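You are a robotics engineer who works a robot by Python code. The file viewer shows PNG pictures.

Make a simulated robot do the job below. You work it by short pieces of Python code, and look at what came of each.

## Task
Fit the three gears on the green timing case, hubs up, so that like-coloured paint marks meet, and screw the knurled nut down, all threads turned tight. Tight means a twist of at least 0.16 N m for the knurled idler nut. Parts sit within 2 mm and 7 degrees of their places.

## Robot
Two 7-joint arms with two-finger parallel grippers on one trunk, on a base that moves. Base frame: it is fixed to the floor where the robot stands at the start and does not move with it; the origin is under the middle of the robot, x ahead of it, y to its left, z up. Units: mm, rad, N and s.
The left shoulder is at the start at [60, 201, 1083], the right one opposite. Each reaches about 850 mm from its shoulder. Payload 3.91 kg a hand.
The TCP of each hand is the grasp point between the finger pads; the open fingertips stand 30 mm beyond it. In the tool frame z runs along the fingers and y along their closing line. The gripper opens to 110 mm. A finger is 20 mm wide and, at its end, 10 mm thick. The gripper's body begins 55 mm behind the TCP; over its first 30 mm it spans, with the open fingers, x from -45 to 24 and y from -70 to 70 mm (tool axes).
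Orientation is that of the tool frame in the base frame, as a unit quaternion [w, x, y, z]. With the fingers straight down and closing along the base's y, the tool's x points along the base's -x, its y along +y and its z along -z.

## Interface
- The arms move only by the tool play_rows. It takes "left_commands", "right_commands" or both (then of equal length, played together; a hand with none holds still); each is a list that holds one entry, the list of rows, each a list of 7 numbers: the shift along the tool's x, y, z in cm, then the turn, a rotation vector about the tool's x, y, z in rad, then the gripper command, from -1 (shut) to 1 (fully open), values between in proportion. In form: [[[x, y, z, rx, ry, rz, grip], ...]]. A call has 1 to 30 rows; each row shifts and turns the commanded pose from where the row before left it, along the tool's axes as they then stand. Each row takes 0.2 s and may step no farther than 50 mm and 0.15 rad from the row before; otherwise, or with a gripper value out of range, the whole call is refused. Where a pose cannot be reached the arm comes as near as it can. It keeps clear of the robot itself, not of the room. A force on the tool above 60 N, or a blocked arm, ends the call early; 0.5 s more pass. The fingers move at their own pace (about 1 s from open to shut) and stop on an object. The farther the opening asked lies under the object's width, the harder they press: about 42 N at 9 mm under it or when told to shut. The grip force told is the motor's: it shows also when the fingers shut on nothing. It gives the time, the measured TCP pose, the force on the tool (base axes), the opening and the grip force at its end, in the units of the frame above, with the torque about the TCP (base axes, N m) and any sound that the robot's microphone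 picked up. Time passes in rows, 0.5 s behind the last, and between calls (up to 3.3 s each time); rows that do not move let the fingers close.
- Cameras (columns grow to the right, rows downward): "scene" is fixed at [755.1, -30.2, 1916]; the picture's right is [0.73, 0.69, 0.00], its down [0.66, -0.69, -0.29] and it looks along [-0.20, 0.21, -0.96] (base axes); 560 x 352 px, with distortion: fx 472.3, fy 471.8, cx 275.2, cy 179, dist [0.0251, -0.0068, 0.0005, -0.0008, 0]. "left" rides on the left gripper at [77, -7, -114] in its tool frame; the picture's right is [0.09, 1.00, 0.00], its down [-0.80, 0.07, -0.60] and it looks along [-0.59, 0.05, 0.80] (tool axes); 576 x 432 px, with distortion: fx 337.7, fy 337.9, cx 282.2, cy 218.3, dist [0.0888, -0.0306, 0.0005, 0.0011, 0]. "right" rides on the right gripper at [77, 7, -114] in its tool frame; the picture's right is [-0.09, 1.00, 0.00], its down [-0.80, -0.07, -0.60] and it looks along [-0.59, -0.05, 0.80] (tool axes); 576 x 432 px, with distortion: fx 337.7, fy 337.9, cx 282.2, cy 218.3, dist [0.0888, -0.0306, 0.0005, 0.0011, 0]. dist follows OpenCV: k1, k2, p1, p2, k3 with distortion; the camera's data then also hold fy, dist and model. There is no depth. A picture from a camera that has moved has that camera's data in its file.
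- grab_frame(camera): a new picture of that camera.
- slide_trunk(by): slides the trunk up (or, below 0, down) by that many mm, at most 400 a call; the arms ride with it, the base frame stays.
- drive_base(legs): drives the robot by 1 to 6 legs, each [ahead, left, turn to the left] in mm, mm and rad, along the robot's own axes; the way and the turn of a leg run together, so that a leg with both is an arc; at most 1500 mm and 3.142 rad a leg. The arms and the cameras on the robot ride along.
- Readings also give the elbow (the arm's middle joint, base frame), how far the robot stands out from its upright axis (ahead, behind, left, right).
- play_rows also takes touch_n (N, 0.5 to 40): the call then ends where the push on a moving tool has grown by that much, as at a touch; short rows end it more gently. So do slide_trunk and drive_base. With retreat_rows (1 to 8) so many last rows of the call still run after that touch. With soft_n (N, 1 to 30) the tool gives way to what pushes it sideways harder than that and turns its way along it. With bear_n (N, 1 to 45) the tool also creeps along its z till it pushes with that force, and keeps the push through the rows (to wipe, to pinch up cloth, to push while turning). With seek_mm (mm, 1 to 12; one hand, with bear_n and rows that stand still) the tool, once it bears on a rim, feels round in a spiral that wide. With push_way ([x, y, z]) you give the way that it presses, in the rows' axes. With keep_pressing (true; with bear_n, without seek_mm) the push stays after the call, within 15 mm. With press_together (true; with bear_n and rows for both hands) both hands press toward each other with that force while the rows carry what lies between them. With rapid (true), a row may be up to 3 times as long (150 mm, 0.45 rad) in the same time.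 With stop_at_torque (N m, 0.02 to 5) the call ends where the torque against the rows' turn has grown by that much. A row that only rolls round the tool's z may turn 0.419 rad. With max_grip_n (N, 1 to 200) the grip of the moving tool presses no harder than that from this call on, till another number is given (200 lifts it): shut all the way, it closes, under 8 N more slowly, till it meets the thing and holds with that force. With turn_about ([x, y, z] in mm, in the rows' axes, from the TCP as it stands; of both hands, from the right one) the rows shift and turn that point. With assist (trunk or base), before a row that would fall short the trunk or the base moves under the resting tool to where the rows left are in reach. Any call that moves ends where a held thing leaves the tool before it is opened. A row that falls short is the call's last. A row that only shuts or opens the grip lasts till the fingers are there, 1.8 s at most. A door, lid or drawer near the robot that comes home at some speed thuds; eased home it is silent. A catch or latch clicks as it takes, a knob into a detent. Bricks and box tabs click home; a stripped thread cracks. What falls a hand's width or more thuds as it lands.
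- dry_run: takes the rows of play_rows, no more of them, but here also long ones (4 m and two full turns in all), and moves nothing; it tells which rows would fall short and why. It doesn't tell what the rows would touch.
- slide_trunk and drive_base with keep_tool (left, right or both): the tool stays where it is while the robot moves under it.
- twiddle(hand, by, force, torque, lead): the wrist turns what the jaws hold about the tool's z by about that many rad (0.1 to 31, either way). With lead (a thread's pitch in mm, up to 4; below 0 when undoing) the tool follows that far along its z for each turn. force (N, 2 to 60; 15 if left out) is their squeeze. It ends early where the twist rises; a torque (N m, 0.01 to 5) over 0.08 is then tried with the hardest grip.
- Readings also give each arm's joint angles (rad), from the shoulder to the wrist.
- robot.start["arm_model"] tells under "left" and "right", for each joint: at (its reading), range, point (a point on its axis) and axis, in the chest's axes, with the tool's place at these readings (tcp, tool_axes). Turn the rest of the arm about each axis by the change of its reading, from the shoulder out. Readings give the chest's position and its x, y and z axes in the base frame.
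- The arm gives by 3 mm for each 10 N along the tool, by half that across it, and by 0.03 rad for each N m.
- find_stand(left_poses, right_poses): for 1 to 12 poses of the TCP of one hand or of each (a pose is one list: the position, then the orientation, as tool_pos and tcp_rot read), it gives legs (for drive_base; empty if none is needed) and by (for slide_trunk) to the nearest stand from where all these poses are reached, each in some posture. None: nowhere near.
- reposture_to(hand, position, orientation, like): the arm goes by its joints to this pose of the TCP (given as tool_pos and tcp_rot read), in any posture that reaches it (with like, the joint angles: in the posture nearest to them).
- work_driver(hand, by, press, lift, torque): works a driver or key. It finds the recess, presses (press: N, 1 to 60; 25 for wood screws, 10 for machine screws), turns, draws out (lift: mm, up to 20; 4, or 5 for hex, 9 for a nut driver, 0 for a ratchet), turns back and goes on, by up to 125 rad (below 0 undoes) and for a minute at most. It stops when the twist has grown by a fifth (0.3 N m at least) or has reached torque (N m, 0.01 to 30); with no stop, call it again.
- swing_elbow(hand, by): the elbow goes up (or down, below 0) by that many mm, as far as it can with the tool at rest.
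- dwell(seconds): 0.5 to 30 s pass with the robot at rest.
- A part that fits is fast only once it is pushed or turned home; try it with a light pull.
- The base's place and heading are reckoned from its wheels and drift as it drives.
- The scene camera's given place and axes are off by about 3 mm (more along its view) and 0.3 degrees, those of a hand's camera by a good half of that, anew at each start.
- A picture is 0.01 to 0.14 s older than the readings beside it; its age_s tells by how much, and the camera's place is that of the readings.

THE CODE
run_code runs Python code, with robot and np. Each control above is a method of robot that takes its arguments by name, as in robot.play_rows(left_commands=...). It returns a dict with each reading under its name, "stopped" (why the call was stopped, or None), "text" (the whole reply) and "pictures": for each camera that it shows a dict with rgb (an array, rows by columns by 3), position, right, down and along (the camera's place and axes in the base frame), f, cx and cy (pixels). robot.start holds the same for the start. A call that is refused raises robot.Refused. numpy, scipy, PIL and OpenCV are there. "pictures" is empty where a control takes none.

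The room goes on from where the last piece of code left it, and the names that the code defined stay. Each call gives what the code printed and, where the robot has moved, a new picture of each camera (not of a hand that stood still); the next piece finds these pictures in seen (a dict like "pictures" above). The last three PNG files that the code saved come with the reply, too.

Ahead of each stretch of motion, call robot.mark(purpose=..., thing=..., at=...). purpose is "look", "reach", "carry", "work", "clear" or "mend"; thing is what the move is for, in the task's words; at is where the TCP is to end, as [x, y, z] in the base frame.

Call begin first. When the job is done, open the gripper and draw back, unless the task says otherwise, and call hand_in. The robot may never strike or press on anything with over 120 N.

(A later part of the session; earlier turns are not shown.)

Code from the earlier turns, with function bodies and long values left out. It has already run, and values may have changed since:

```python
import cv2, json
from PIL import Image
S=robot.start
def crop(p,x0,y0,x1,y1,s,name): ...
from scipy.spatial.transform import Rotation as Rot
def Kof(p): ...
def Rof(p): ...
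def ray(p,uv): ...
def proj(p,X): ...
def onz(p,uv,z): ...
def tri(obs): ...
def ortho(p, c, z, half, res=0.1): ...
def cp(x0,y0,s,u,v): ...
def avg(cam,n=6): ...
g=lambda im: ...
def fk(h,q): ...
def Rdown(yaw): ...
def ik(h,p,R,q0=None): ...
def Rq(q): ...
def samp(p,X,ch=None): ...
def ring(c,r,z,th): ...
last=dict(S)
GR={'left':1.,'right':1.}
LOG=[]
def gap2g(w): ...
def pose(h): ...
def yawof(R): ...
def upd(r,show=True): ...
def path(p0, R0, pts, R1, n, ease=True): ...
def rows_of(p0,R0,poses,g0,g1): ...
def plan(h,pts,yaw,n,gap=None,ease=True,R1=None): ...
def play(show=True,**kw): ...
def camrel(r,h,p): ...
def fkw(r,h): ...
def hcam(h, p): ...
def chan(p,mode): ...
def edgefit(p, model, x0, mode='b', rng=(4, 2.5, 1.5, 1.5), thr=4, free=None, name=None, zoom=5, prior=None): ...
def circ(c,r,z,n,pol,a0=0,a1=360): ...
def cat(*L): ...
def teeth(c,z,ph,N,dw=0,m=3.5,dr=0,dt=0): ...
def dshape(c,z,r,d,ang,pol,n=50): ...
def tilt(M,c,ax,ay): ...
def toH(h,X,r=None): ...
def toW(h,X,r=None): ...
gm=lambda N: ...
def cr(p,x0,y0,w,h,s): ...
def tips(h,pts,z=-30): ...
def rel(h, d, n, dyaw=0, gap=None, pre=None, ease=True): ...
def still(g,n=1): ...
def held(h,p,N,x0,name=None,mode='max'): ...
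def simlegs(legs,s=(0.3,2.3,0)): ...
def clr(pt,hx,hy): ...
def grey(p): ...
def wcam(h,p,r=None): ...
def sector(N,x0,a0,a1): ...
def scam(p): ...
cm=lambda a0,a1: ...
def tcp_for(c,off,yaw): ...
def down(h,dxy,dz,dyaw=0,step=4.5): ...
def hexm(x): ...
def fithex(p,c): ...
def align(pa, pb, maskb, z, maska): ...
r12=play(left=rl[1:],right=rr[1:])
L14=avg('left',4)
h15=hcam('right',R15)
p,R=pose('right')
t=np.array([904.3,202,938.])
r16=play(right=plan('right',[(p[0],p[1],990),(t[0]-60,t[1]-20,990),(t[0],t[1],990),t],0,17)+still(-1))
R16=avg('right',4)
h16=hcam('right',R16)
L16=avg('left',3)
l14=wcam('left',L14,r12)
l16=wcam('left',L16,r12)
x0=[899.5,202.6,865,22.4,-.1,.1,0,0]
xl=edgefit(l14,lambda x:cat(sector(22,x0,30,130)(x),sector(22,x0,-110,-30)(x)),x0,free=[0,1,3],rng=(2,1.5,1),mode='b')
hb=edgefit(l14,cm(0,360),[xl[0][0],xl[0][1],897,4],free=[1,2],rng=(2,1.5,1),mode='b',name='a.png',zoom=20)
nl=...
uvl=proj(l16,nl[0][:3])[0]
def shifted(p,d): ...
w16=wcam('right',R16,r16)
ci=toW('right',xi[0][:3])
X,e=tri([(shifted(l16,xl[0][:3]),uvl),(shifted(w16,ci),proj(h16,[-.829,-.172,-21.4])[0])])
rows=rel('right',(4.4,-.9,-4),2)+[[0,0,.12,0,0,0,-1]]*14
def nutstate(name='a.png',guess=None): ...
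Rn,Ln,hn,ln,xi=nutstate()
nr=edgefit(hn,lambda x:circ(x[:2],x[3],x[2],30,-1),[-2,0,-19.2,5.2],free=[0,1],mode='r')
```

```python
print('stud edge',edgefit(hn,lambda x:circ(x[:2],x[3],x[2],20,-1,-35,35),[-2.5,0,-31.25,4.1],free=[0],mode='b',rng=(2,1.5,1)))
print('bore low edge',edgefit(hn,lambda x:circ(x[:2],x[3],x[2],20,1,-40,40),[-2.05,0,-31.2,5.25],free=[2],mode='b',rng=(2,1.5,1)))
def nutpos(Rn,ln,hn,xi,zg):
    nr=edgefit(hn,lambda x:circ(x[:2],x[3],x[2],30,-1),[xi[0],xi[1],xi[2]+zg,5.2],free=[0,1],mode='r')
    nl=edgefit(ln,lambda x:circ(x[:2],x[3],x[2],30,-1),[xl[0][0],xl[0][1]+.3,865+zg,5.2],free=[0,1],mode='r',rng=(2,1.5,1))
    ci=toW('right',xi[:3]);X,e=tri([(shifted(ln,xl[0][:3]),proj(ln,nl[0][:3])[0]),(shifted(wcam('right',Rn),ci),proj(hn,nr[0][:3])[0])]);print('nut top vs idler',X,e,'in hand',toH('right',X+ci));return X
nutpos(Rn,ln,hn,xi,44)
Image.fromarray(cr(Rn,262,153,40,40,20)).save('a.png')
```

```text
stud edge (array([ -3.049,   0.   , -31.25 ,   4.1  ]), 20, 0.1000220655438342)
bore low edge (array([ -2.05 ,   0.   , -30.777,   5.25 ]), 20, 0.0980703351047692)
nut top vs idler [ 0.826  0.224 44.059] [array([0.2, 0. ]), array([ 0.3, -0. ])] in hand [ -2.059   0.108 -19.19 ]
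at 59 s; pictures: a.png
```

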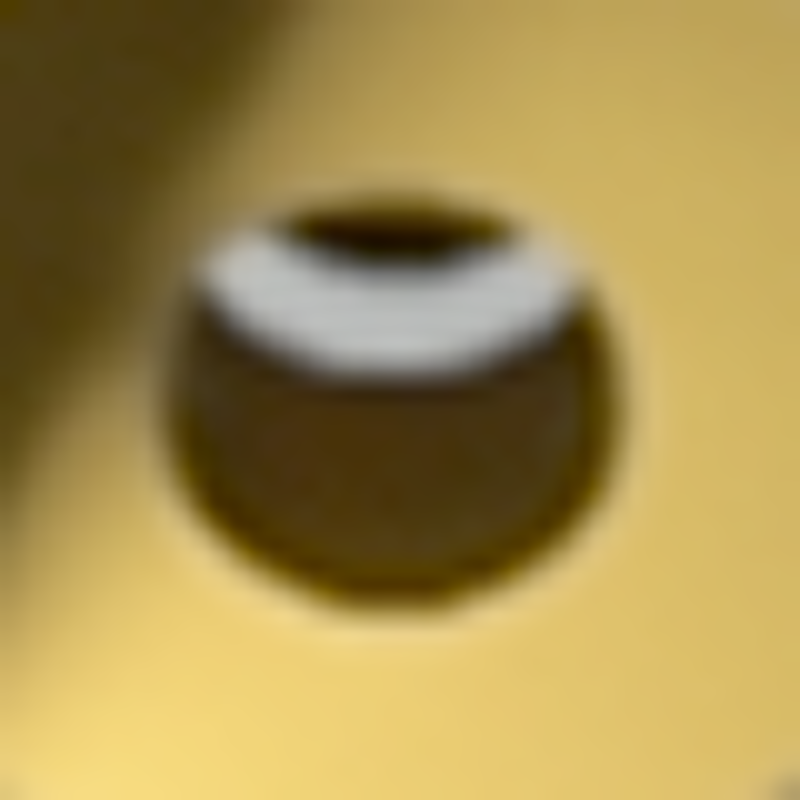

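```python
rows=rel('right',(-1.1,-.1,-.3),1)+[[0,0,.12,0,0,0,-1]]*12
r18=play(right=rows,touch_n=4)
Rn,Ln,hn,ln,xi=nutstate(); X=nutpos(Rn,ln,hn,xi,-19.2-xi[2])
```

```text
stopped: stopped in row 10 (right hand): the force on the tool changed by as much as was asked; the commanded pose now lies on the row's line, as far along as the tool got clock 61.4
left [1075.4  202.   999.3] yaw 178.14 z [-0.342  0.011 -0.94 ] F [1.2, -0.1, 0.3] M [0.01, 0.03, 0.04] gap 89.9 0.1
right [905.4 202.5 921. ] yaw -0.00 z [-0.006  0.    -1.   ] F [-1.9, 0.3, -0.4] M [0.02, 0.07, 0.02] gap 28.5 41.7
idler in hand (array([ -1.911,  -0.272, -55.663,  22.194,  -0.101,   0.1  ,   0.   ,   0.   ]), 94, 0.10183501779405893)
nut top vs idler [-0.126  0.316 36.427] [array([0.1, 0. ]), array([ 0.2, -0. ])] in hand [ -2.255   0.044 -19.238]
at 61 s; pictures: scene, right, a.png
```

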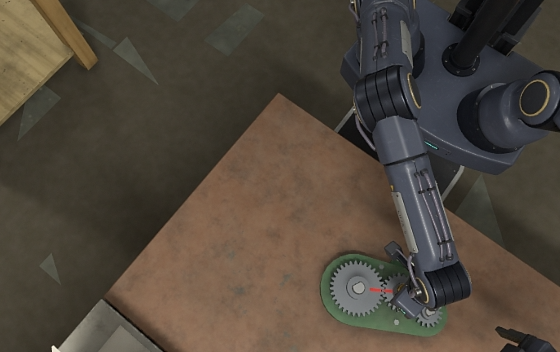

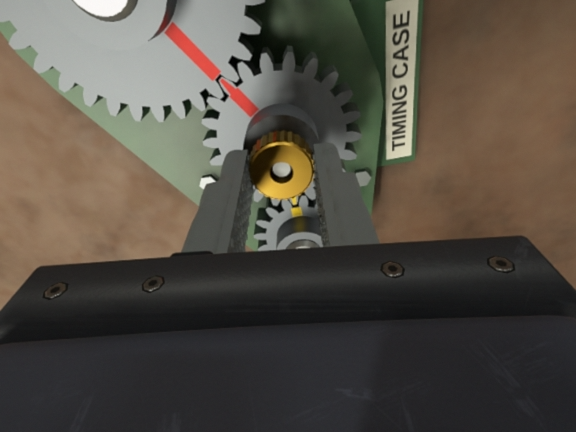

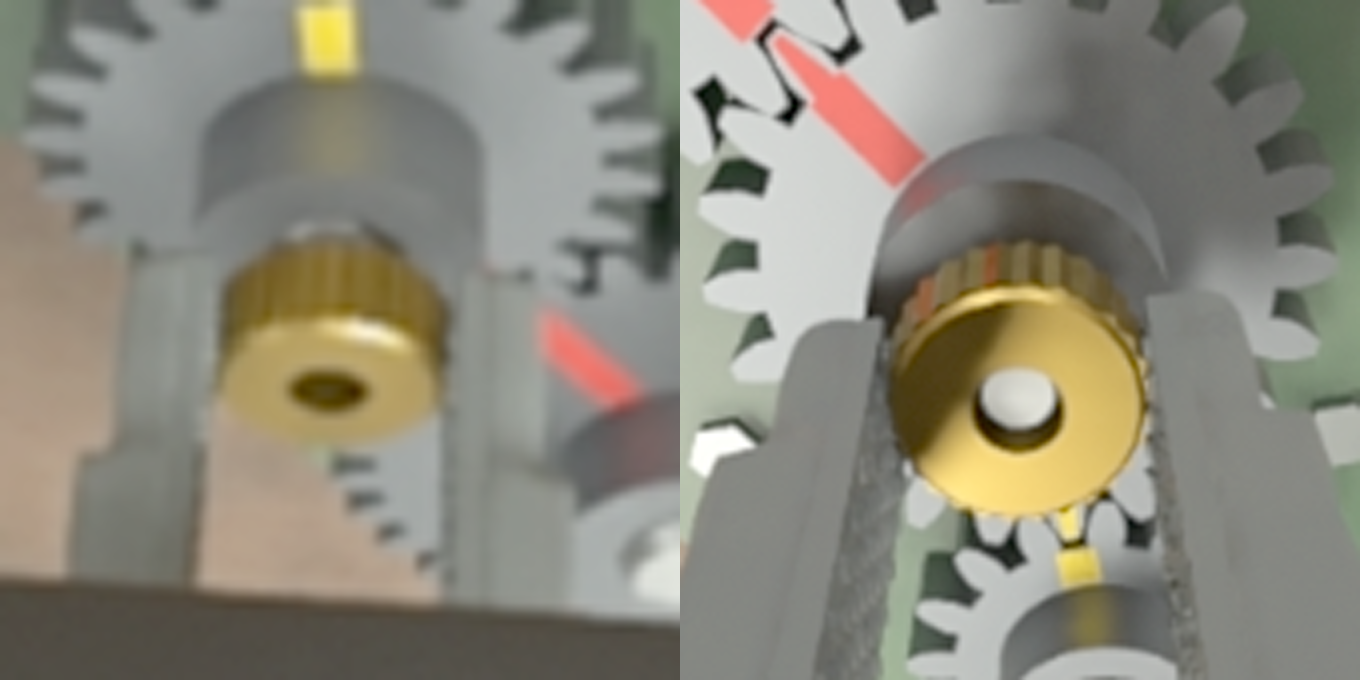

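```python
robot.mark(purpose='work',thing='screw the knurled nut down',at=[903.5,202.3,914])
rows=[[0,0,0,0,0,a,-1] for a in (.1,.2,.3,.3,.3,.3,.3,.3,.3,.2,.1)]
print(robot.dry_run(right_commands=[rows])['text'])
r19=play(right=rows,bear_n=5,turn_about=[2.1,0,25],stop_at_torque=0.15);print(r19['text'][-420:])
Rn,Ln,hn,ln,xi=nutstate(); X=nutpos(Rn,ln,hn,xi,-19.2-xi[2])
```

```text
every row is in reach
stopped: None clock 64.0
left [1075.1  202.1  999.6] yaw 178.14 z [-0.342  0.011 -0.94 ] F [0.4, -0.1, 0.5] M [0.0, 0.03, 0.0] gap 89.9 0.2
right [901.3 202.7 921.7] yaw -154.12 z [-0.006  0.001 -1.   ] F [-5.9, 2.2, 3.4] M [0.17, 0.11, 0.02] gap 28.4 41.6
ngles: [-0.792, 1.33, -0.195, 0.843, -0.082, 1.211, 1.993]
right_elbow: [679.2, 391.8, 1237.9]
right joints allow a turn about the tool's z of: [1.222, -5.236]
trunk travel left (down, up): [-526.0, 64.0]
robot x, y, heading: [656.3, 683.4, -1.461]
stands out: [589.0, 287.0, 503.0, 298.0]
chest position: [655.8, 680.3, 1081.7]
chest axes: [[0.1138, -0.9935, -0.0019], [0.9935, 0.1138, -0.0011], [0.0013, -0.0018, 1.0]]
idler in hand (array([ -1.572,   0.155, -55.121, 176.412,  -0.088,   0.1  ,   0.   ,   0.   ]), 94, 0.10075151475732874)
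nut top vs idler [ 0.311  0.21  35.387] [array([-0.1, -0. ]), array([0.3, 0.2])] in hand [ -1.752  -0.015 -19.733]
at 64 s; pictures: scene, right, a.png
```

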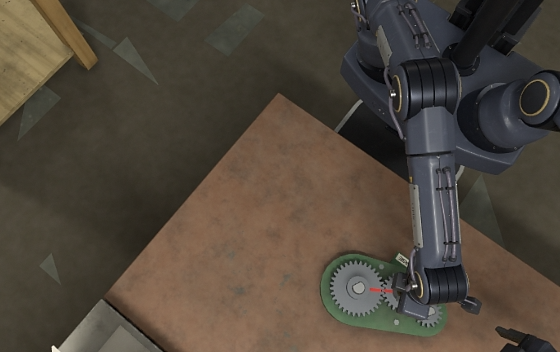

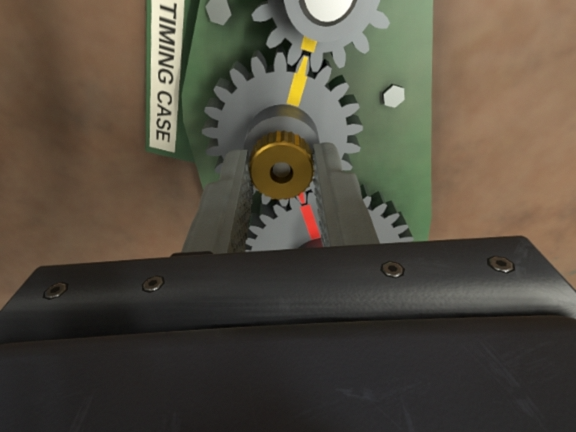

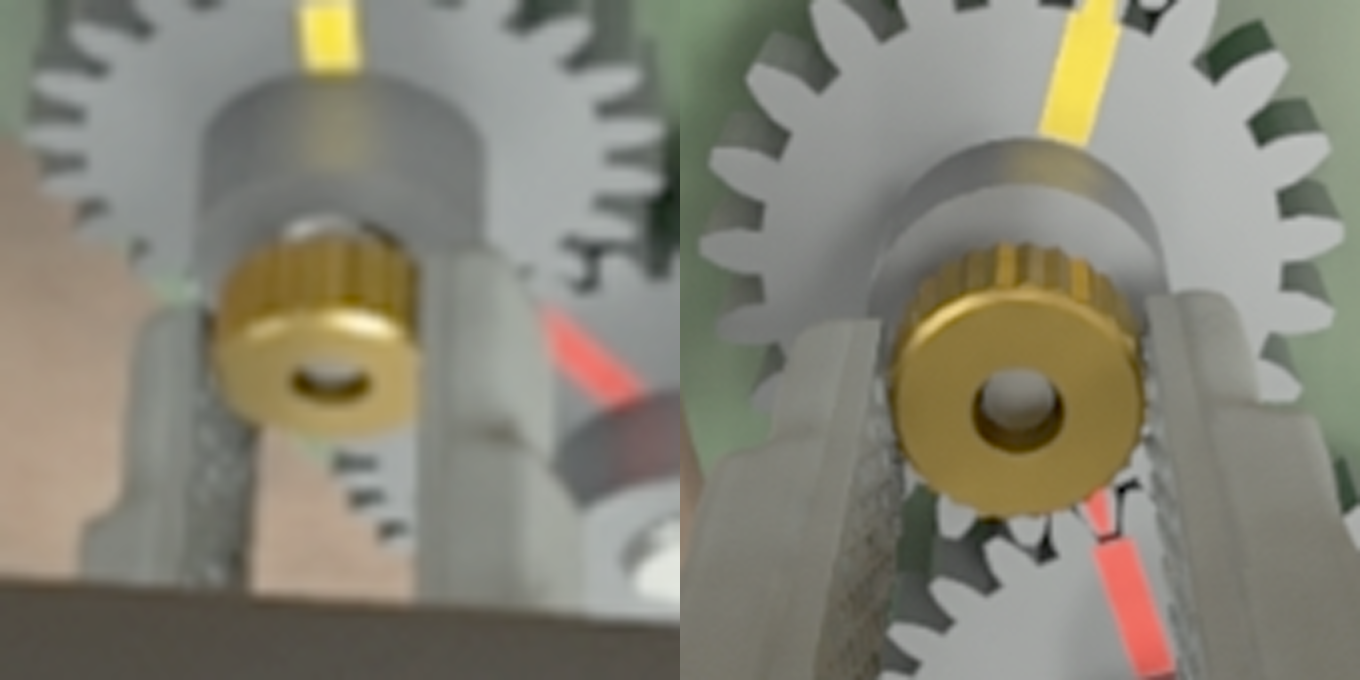

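```python
gO=gap2g(38);p,R=pose('right');n=8
u=np.arange(1,n+1)/n;u=.55*u+.45*(3*u**2-2*u**3)
ps=[(p+np.array([1.45,.8,2.6])*a,Rot.from_euler('z',np.radians(144*a)).as_matrix()@R) for a in u]
rows=[[0,0,0,0,0,float(-np.radians(144)*d),gO] for d in np.diff(np.r_[0,u])]
sh=R.T@np.array([1.45,.8,2.6])/10
r20=play(right=still(gO)+[[*map(float,sh),0,0,-.1,gO]]+rows)
Rn,Ln,hn,ln,xi=nutstate(); X=nutpos(Rn,ln,hn,xi,35.8)
```

```text
stopped: None clock 67.2
left [1075.4  201.9  999.4] yaw 178.14 z [-0.342  0.011 -0.94 ] F [0.0, 0.3, -0.5] M [-0.02, 0.02, -0.02] gap 89.9 0.1
right [904.2 201.6 921.2] yaw -4.70 z [-0.    -0.006 -1.   ] F [-0.8, 0.1, -0.9] M [0.01, 0.0, -0.02] gap 37.4 0.1
idler in hand (array([ -0.471,   0.97 , -55.87 ,  27.05 ,  -0.119,   0.1  ,   0.   ,   0.   ]), 93, 0.10200564481064968)
nut top vs idler [-0.133  0.329 35.448] [array([0., 0.]), array([ 0.1, -0. ])] in hand [ -0.622   1.074 -20.42 ]
at 67 s; pictures: scene, right, a.png
```

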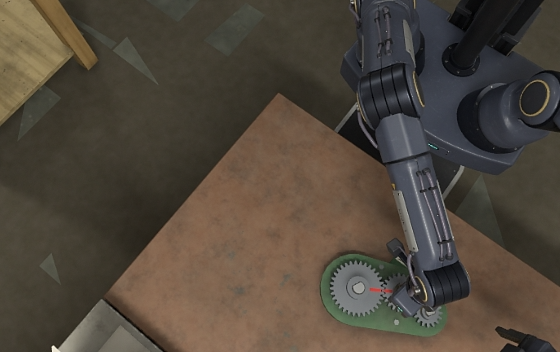

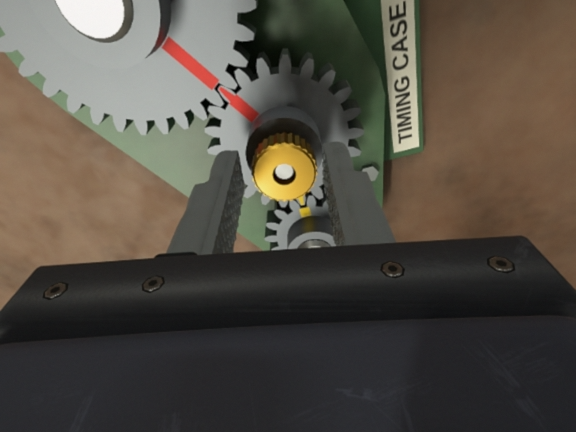

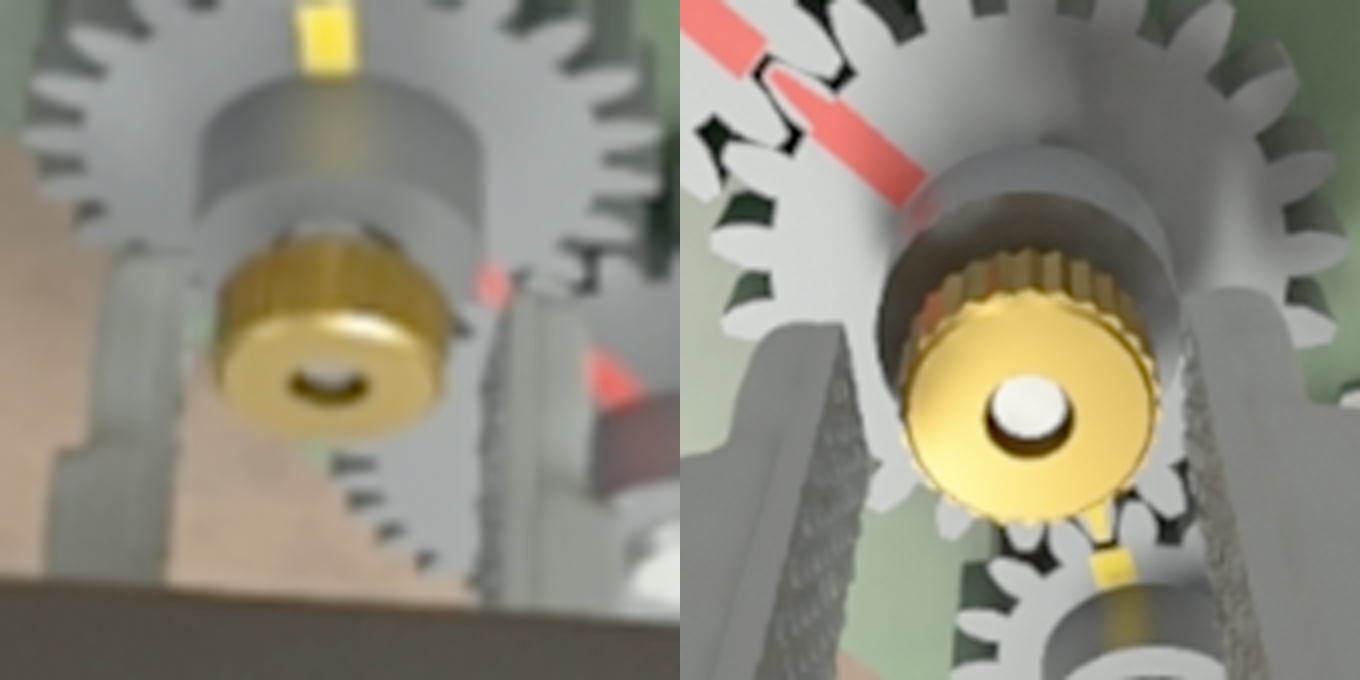

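```python
play(right=rel('right',(-.5,.9,0),1),show=False)
r21=upd(robot.twiddle(hand='right',by=12.6,force=15,torque=0.26,lead=1.5));print({k:v for k,v in r21.items() if k not in S})
GR['right']=gap2g(last['right_finger_gap'])
Rn,Ln,hn,ln,xi=nutstate(); X=nutpos(Rn,ln,hn,xi,32)
```

```text
stopped: None clock 96.7
left [1075.5  202.1  999.4] yaw 178.14 z [-0.342  0.011 -0.94 ] F [0.4, -0.3, 0.0] M [0.0, 0.0, 0.01] gap 89.9 0.0
right [902.6 202.1 919.5] yaw 173.12 z [-0.002  0.    -1.   ] F [-0.2, 0.7, 0.0] M [0.0, 0.01, 0.04] gap 45.5 0.0
{'left_mean force': [0.56, 0.24, 0.09], 'right_mean force': [-0.12, -0.72, 0.26], 'fingers rolled': 12.601, 'strokes': 5}
idler in hand (array([   0.354,    0.291,  -53.798, -150.661,   -0.097,    0.1  ,    0.   ,    0.   ]), 94, 0.0997448984121469)
nut top vs idler [ 0.037  0.264 31.652] [array([-0.1,  0. ]), array([ 0.3, -0.1])] in hand [  0.412   0.028 -22.145]
at 97 s; pictures: scene, right, a.png
```

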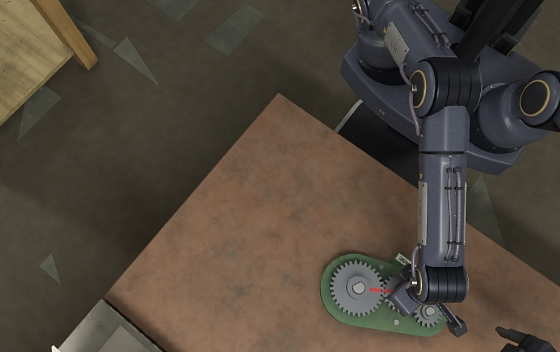

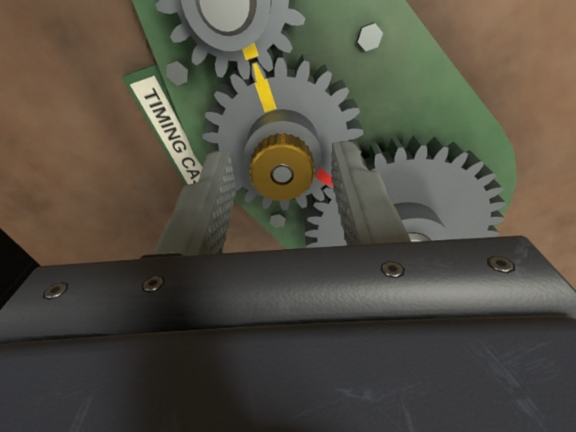

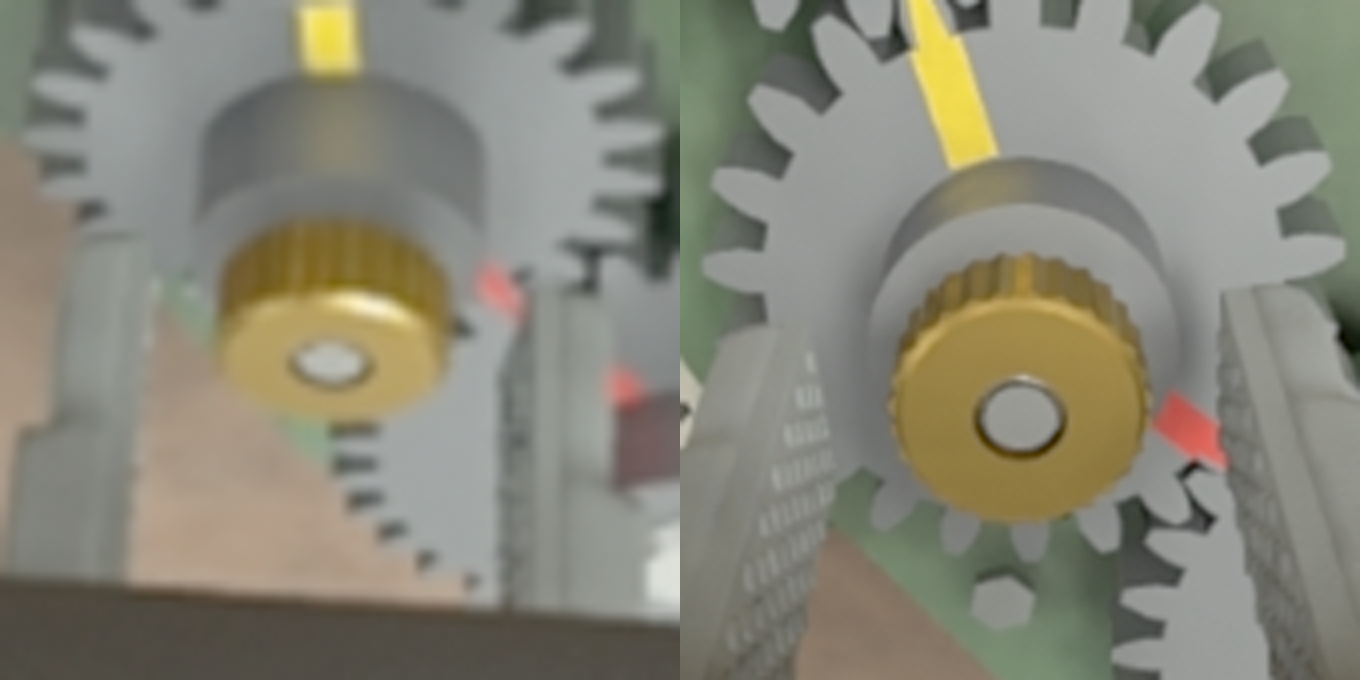

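```python
r22=upd(robot.twiddle(hand='right',by=16,force=15,torque=0.26,lead=2.0));print({k:v for k,v in r22.items() if k not in S});print(r22['text'][-400:])
GR['right']=gap2g(last['right_finger_gap'])
Rn,Ln,hn,ln,xi=nutstate()
```

```text
stopped: the twist at the wrist rose to the torque asked for clock 133.6
left [1075.5  202.   999.4] yaw 178.14 z [-0.342  0.011 -0.94 ] F [0.2, -0.1, 1.5] M [-0.01, 0.0, -0.01] gap 89.9 0.1
right [905.  203.6 917.4] yaw -47.54 z [-0.012  0.003 -1.   ] F [0.0, -0.7, 0.6] M [0.06, 0.0, 0.01] gap 44.5 0.0
{'left_mean force': [0.03, -0.18, -0.32], 'right_mean force': [-0.11, -0.47, 0.14], 'fingers rolled': 10.071, 'strokes': 6}
5, 0.213]
right_elbow: [665.8, 374.3, 1232.7]
trunk travel left (down, up): [-526.0, 64.0]
robot x, y, heading: [656.3, 683.4, -1.461]
stands out: [589.0, 287.0, 503.0, 297.0]
chest position: [656.7, 679.1, 1084.2]
chest axes: [[0.1139, -0.9935, -0.0024], [0.9935, 0.1139, -0.0017], [0.002, -0.0022, 1.0]]
fingers rolled: 10.071
strokes: 6
stopped: the twist at the wrist rose to the torque asked for
idler in hand (array([  1.114,  -0.694, -51.244,  69.735,  -0.068,   0.1  ,   0.   ,   0.   ]), 91, 0.09899538215823817)
at 134 s; pictures: scene, right, a.png
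```

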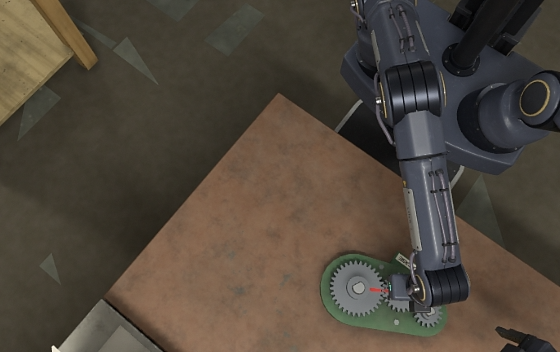

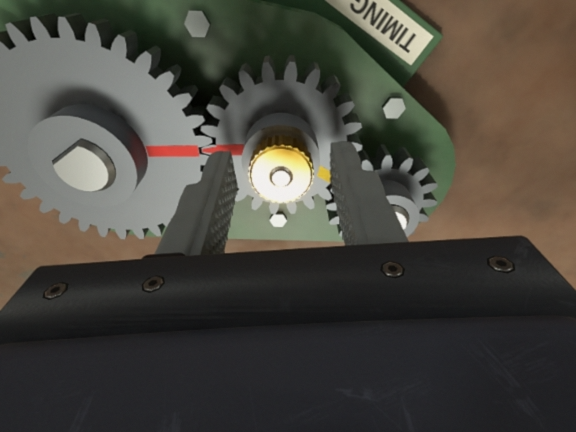

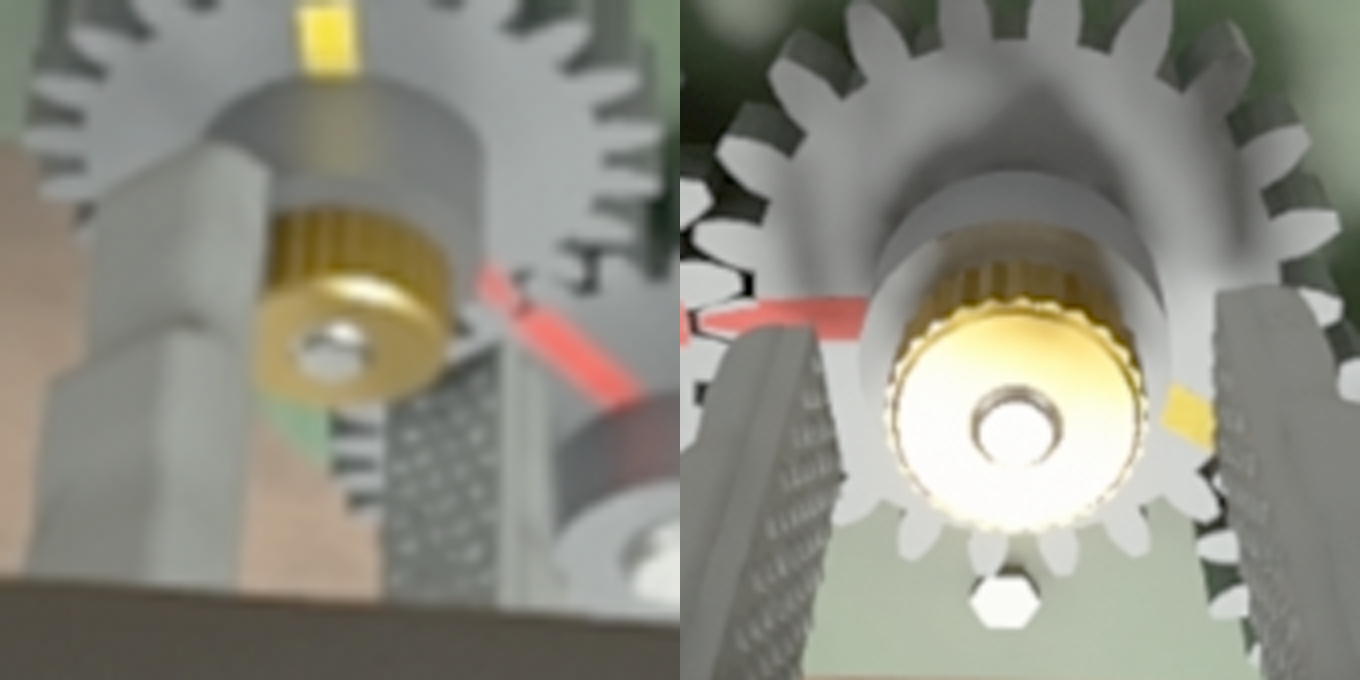

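```python
robot.mark(purpose='clear',thing='the knurled nut',at=[700,280,1040])
p,R=pose('right')
r23=play(right=plan('right',[(p[0],p[1],1040),(860,215,1040),(700,280,1040)],-55,10,gap=80))
Lf=avg('left',4);lf=wcam('left',Lf,r12);SF=avg('scene',6);sf=scam(SF)
x0=[899,202.6,865,22.3,-.1,.1,0,0]
xf=edgefit(lf,lambda x:cat(sector(22,x0,30,130)(x),sector(22,x0,-110,-30)(x)),x0,free=[0,1,3],rng=(2,1.5,1),mode='b')[0];print(xf)
for nm,N,x0 in [('big',32,[829.2,142,865,44.4]),('idler',22,[903.3,201.5,865,22.4]),('small',16,[969.6,208.8,865,197.45])]:
    print(nm,edgefit(sf,gm(N),x0+[-.2,.1,0,0],free=[0,1,3],rng=(1.2,1,1)))
im=cr(Lf,235,180,85,85,10)
for z,r in ((865+28.4,13.6),(865+17.4,15)):
    for q in proj(lf,circ(xf[:2],r,z,40,1,*((0,360) if r<14 else (-90,90)))[0]): cv2.circle(im,tuple(((q-[235,180]+.5)*10).astype(int).tolist()),1,(0,255,0),-1)
Image.fromarray(im).save('a.png')
Image.fromarray(ortho(sf,(885,175),865,130,0.25)).save('b.png')
print([ (i,k,v) for i,r in enumerate(LOG) for k,v in r.items() if 'sound' in k.lower() or 'heard' in k.lower()])
```

```text
stopped: None clock 136.1
left [1075.5  202.   999.3] yaw 178.14 z [-0.342  0.011 -0.94 ] F [-0.1, 0.0, 0.0] M [0.01, -0.02, -0.02] gap 89.9 0.0
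right [ 697.7  279.4 1036.5] yaw -55.13 z [ 0.  0. -1.] F [-0.5, 0.1, -0.8] M [0.0, 0.01, 0.01] gap 80.5 0.0
[898.111 202.402 865.     22.382  -0.1     0.1     0.      0.   ]
big (array([829.14 , 141.855, 865.   ,  44.396,  -0.2  ,   0.1  ,   0.   ,   0.   ]), 352, 0.10008739625347089)
idler (array([902.997, 201.519, 865.   ,  22.412,  -0.2  ,   0.1  ,   0.   ,   0.   ]), 239, 0.10088948393187716)
small (array([969.927, 208.952, 865.   , 197.753,  -0.2  ,   0.1  ,   0.   ,   0.   ]), 176, 0.10275920149523488)
[]
at 136 s; pictures: scene, right, a.png, b.png
```

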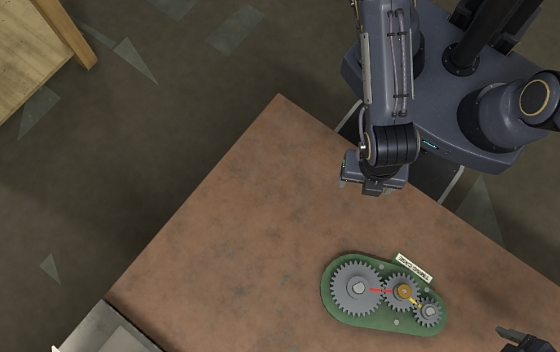

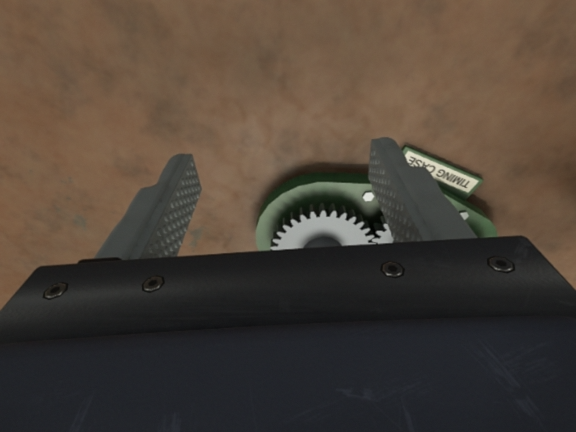

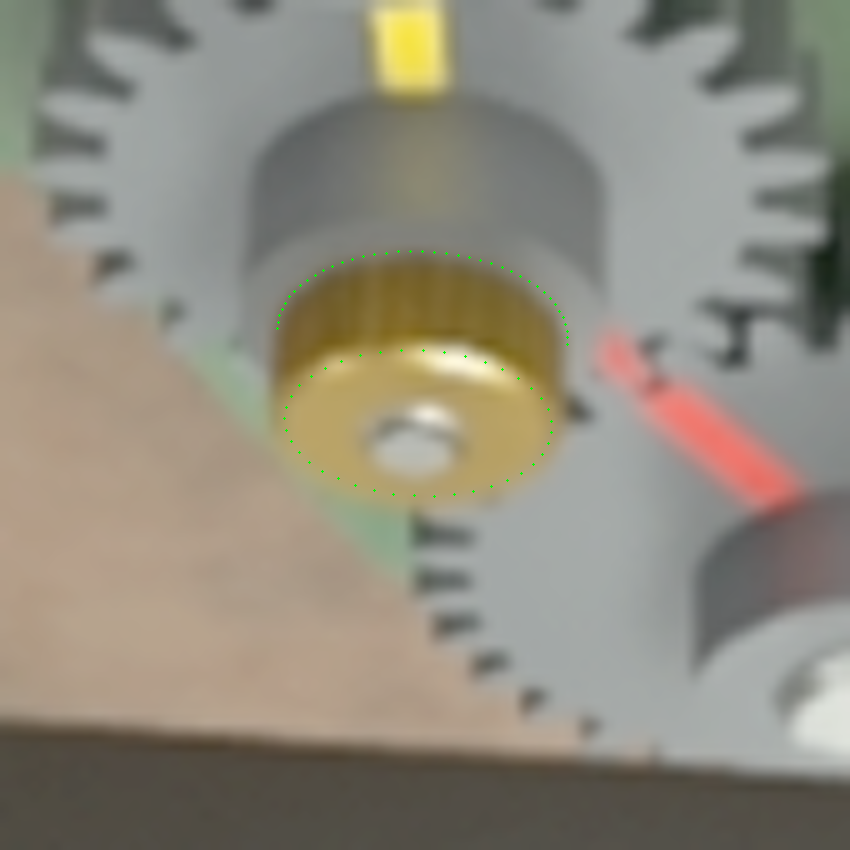

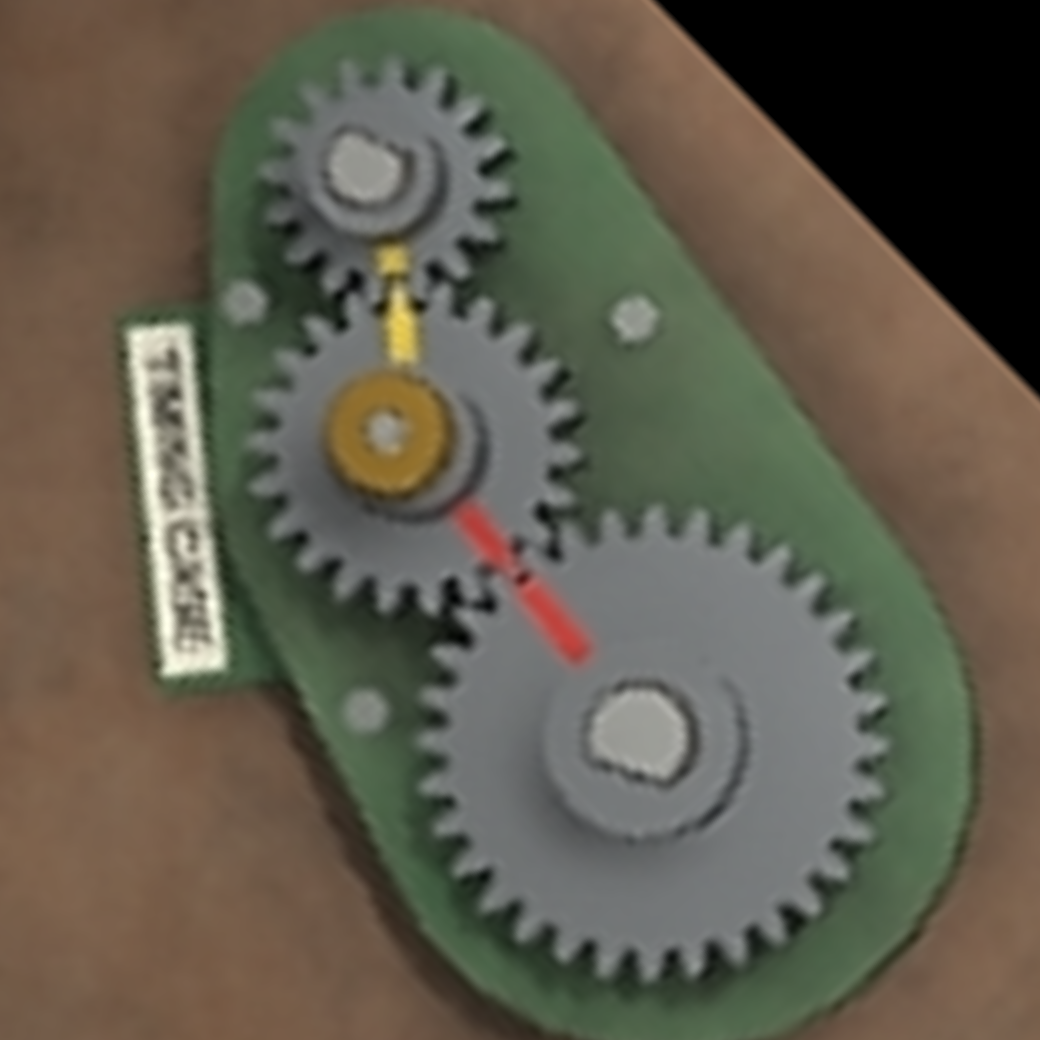

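Request:
hand_in()

```text
Handed in.
```

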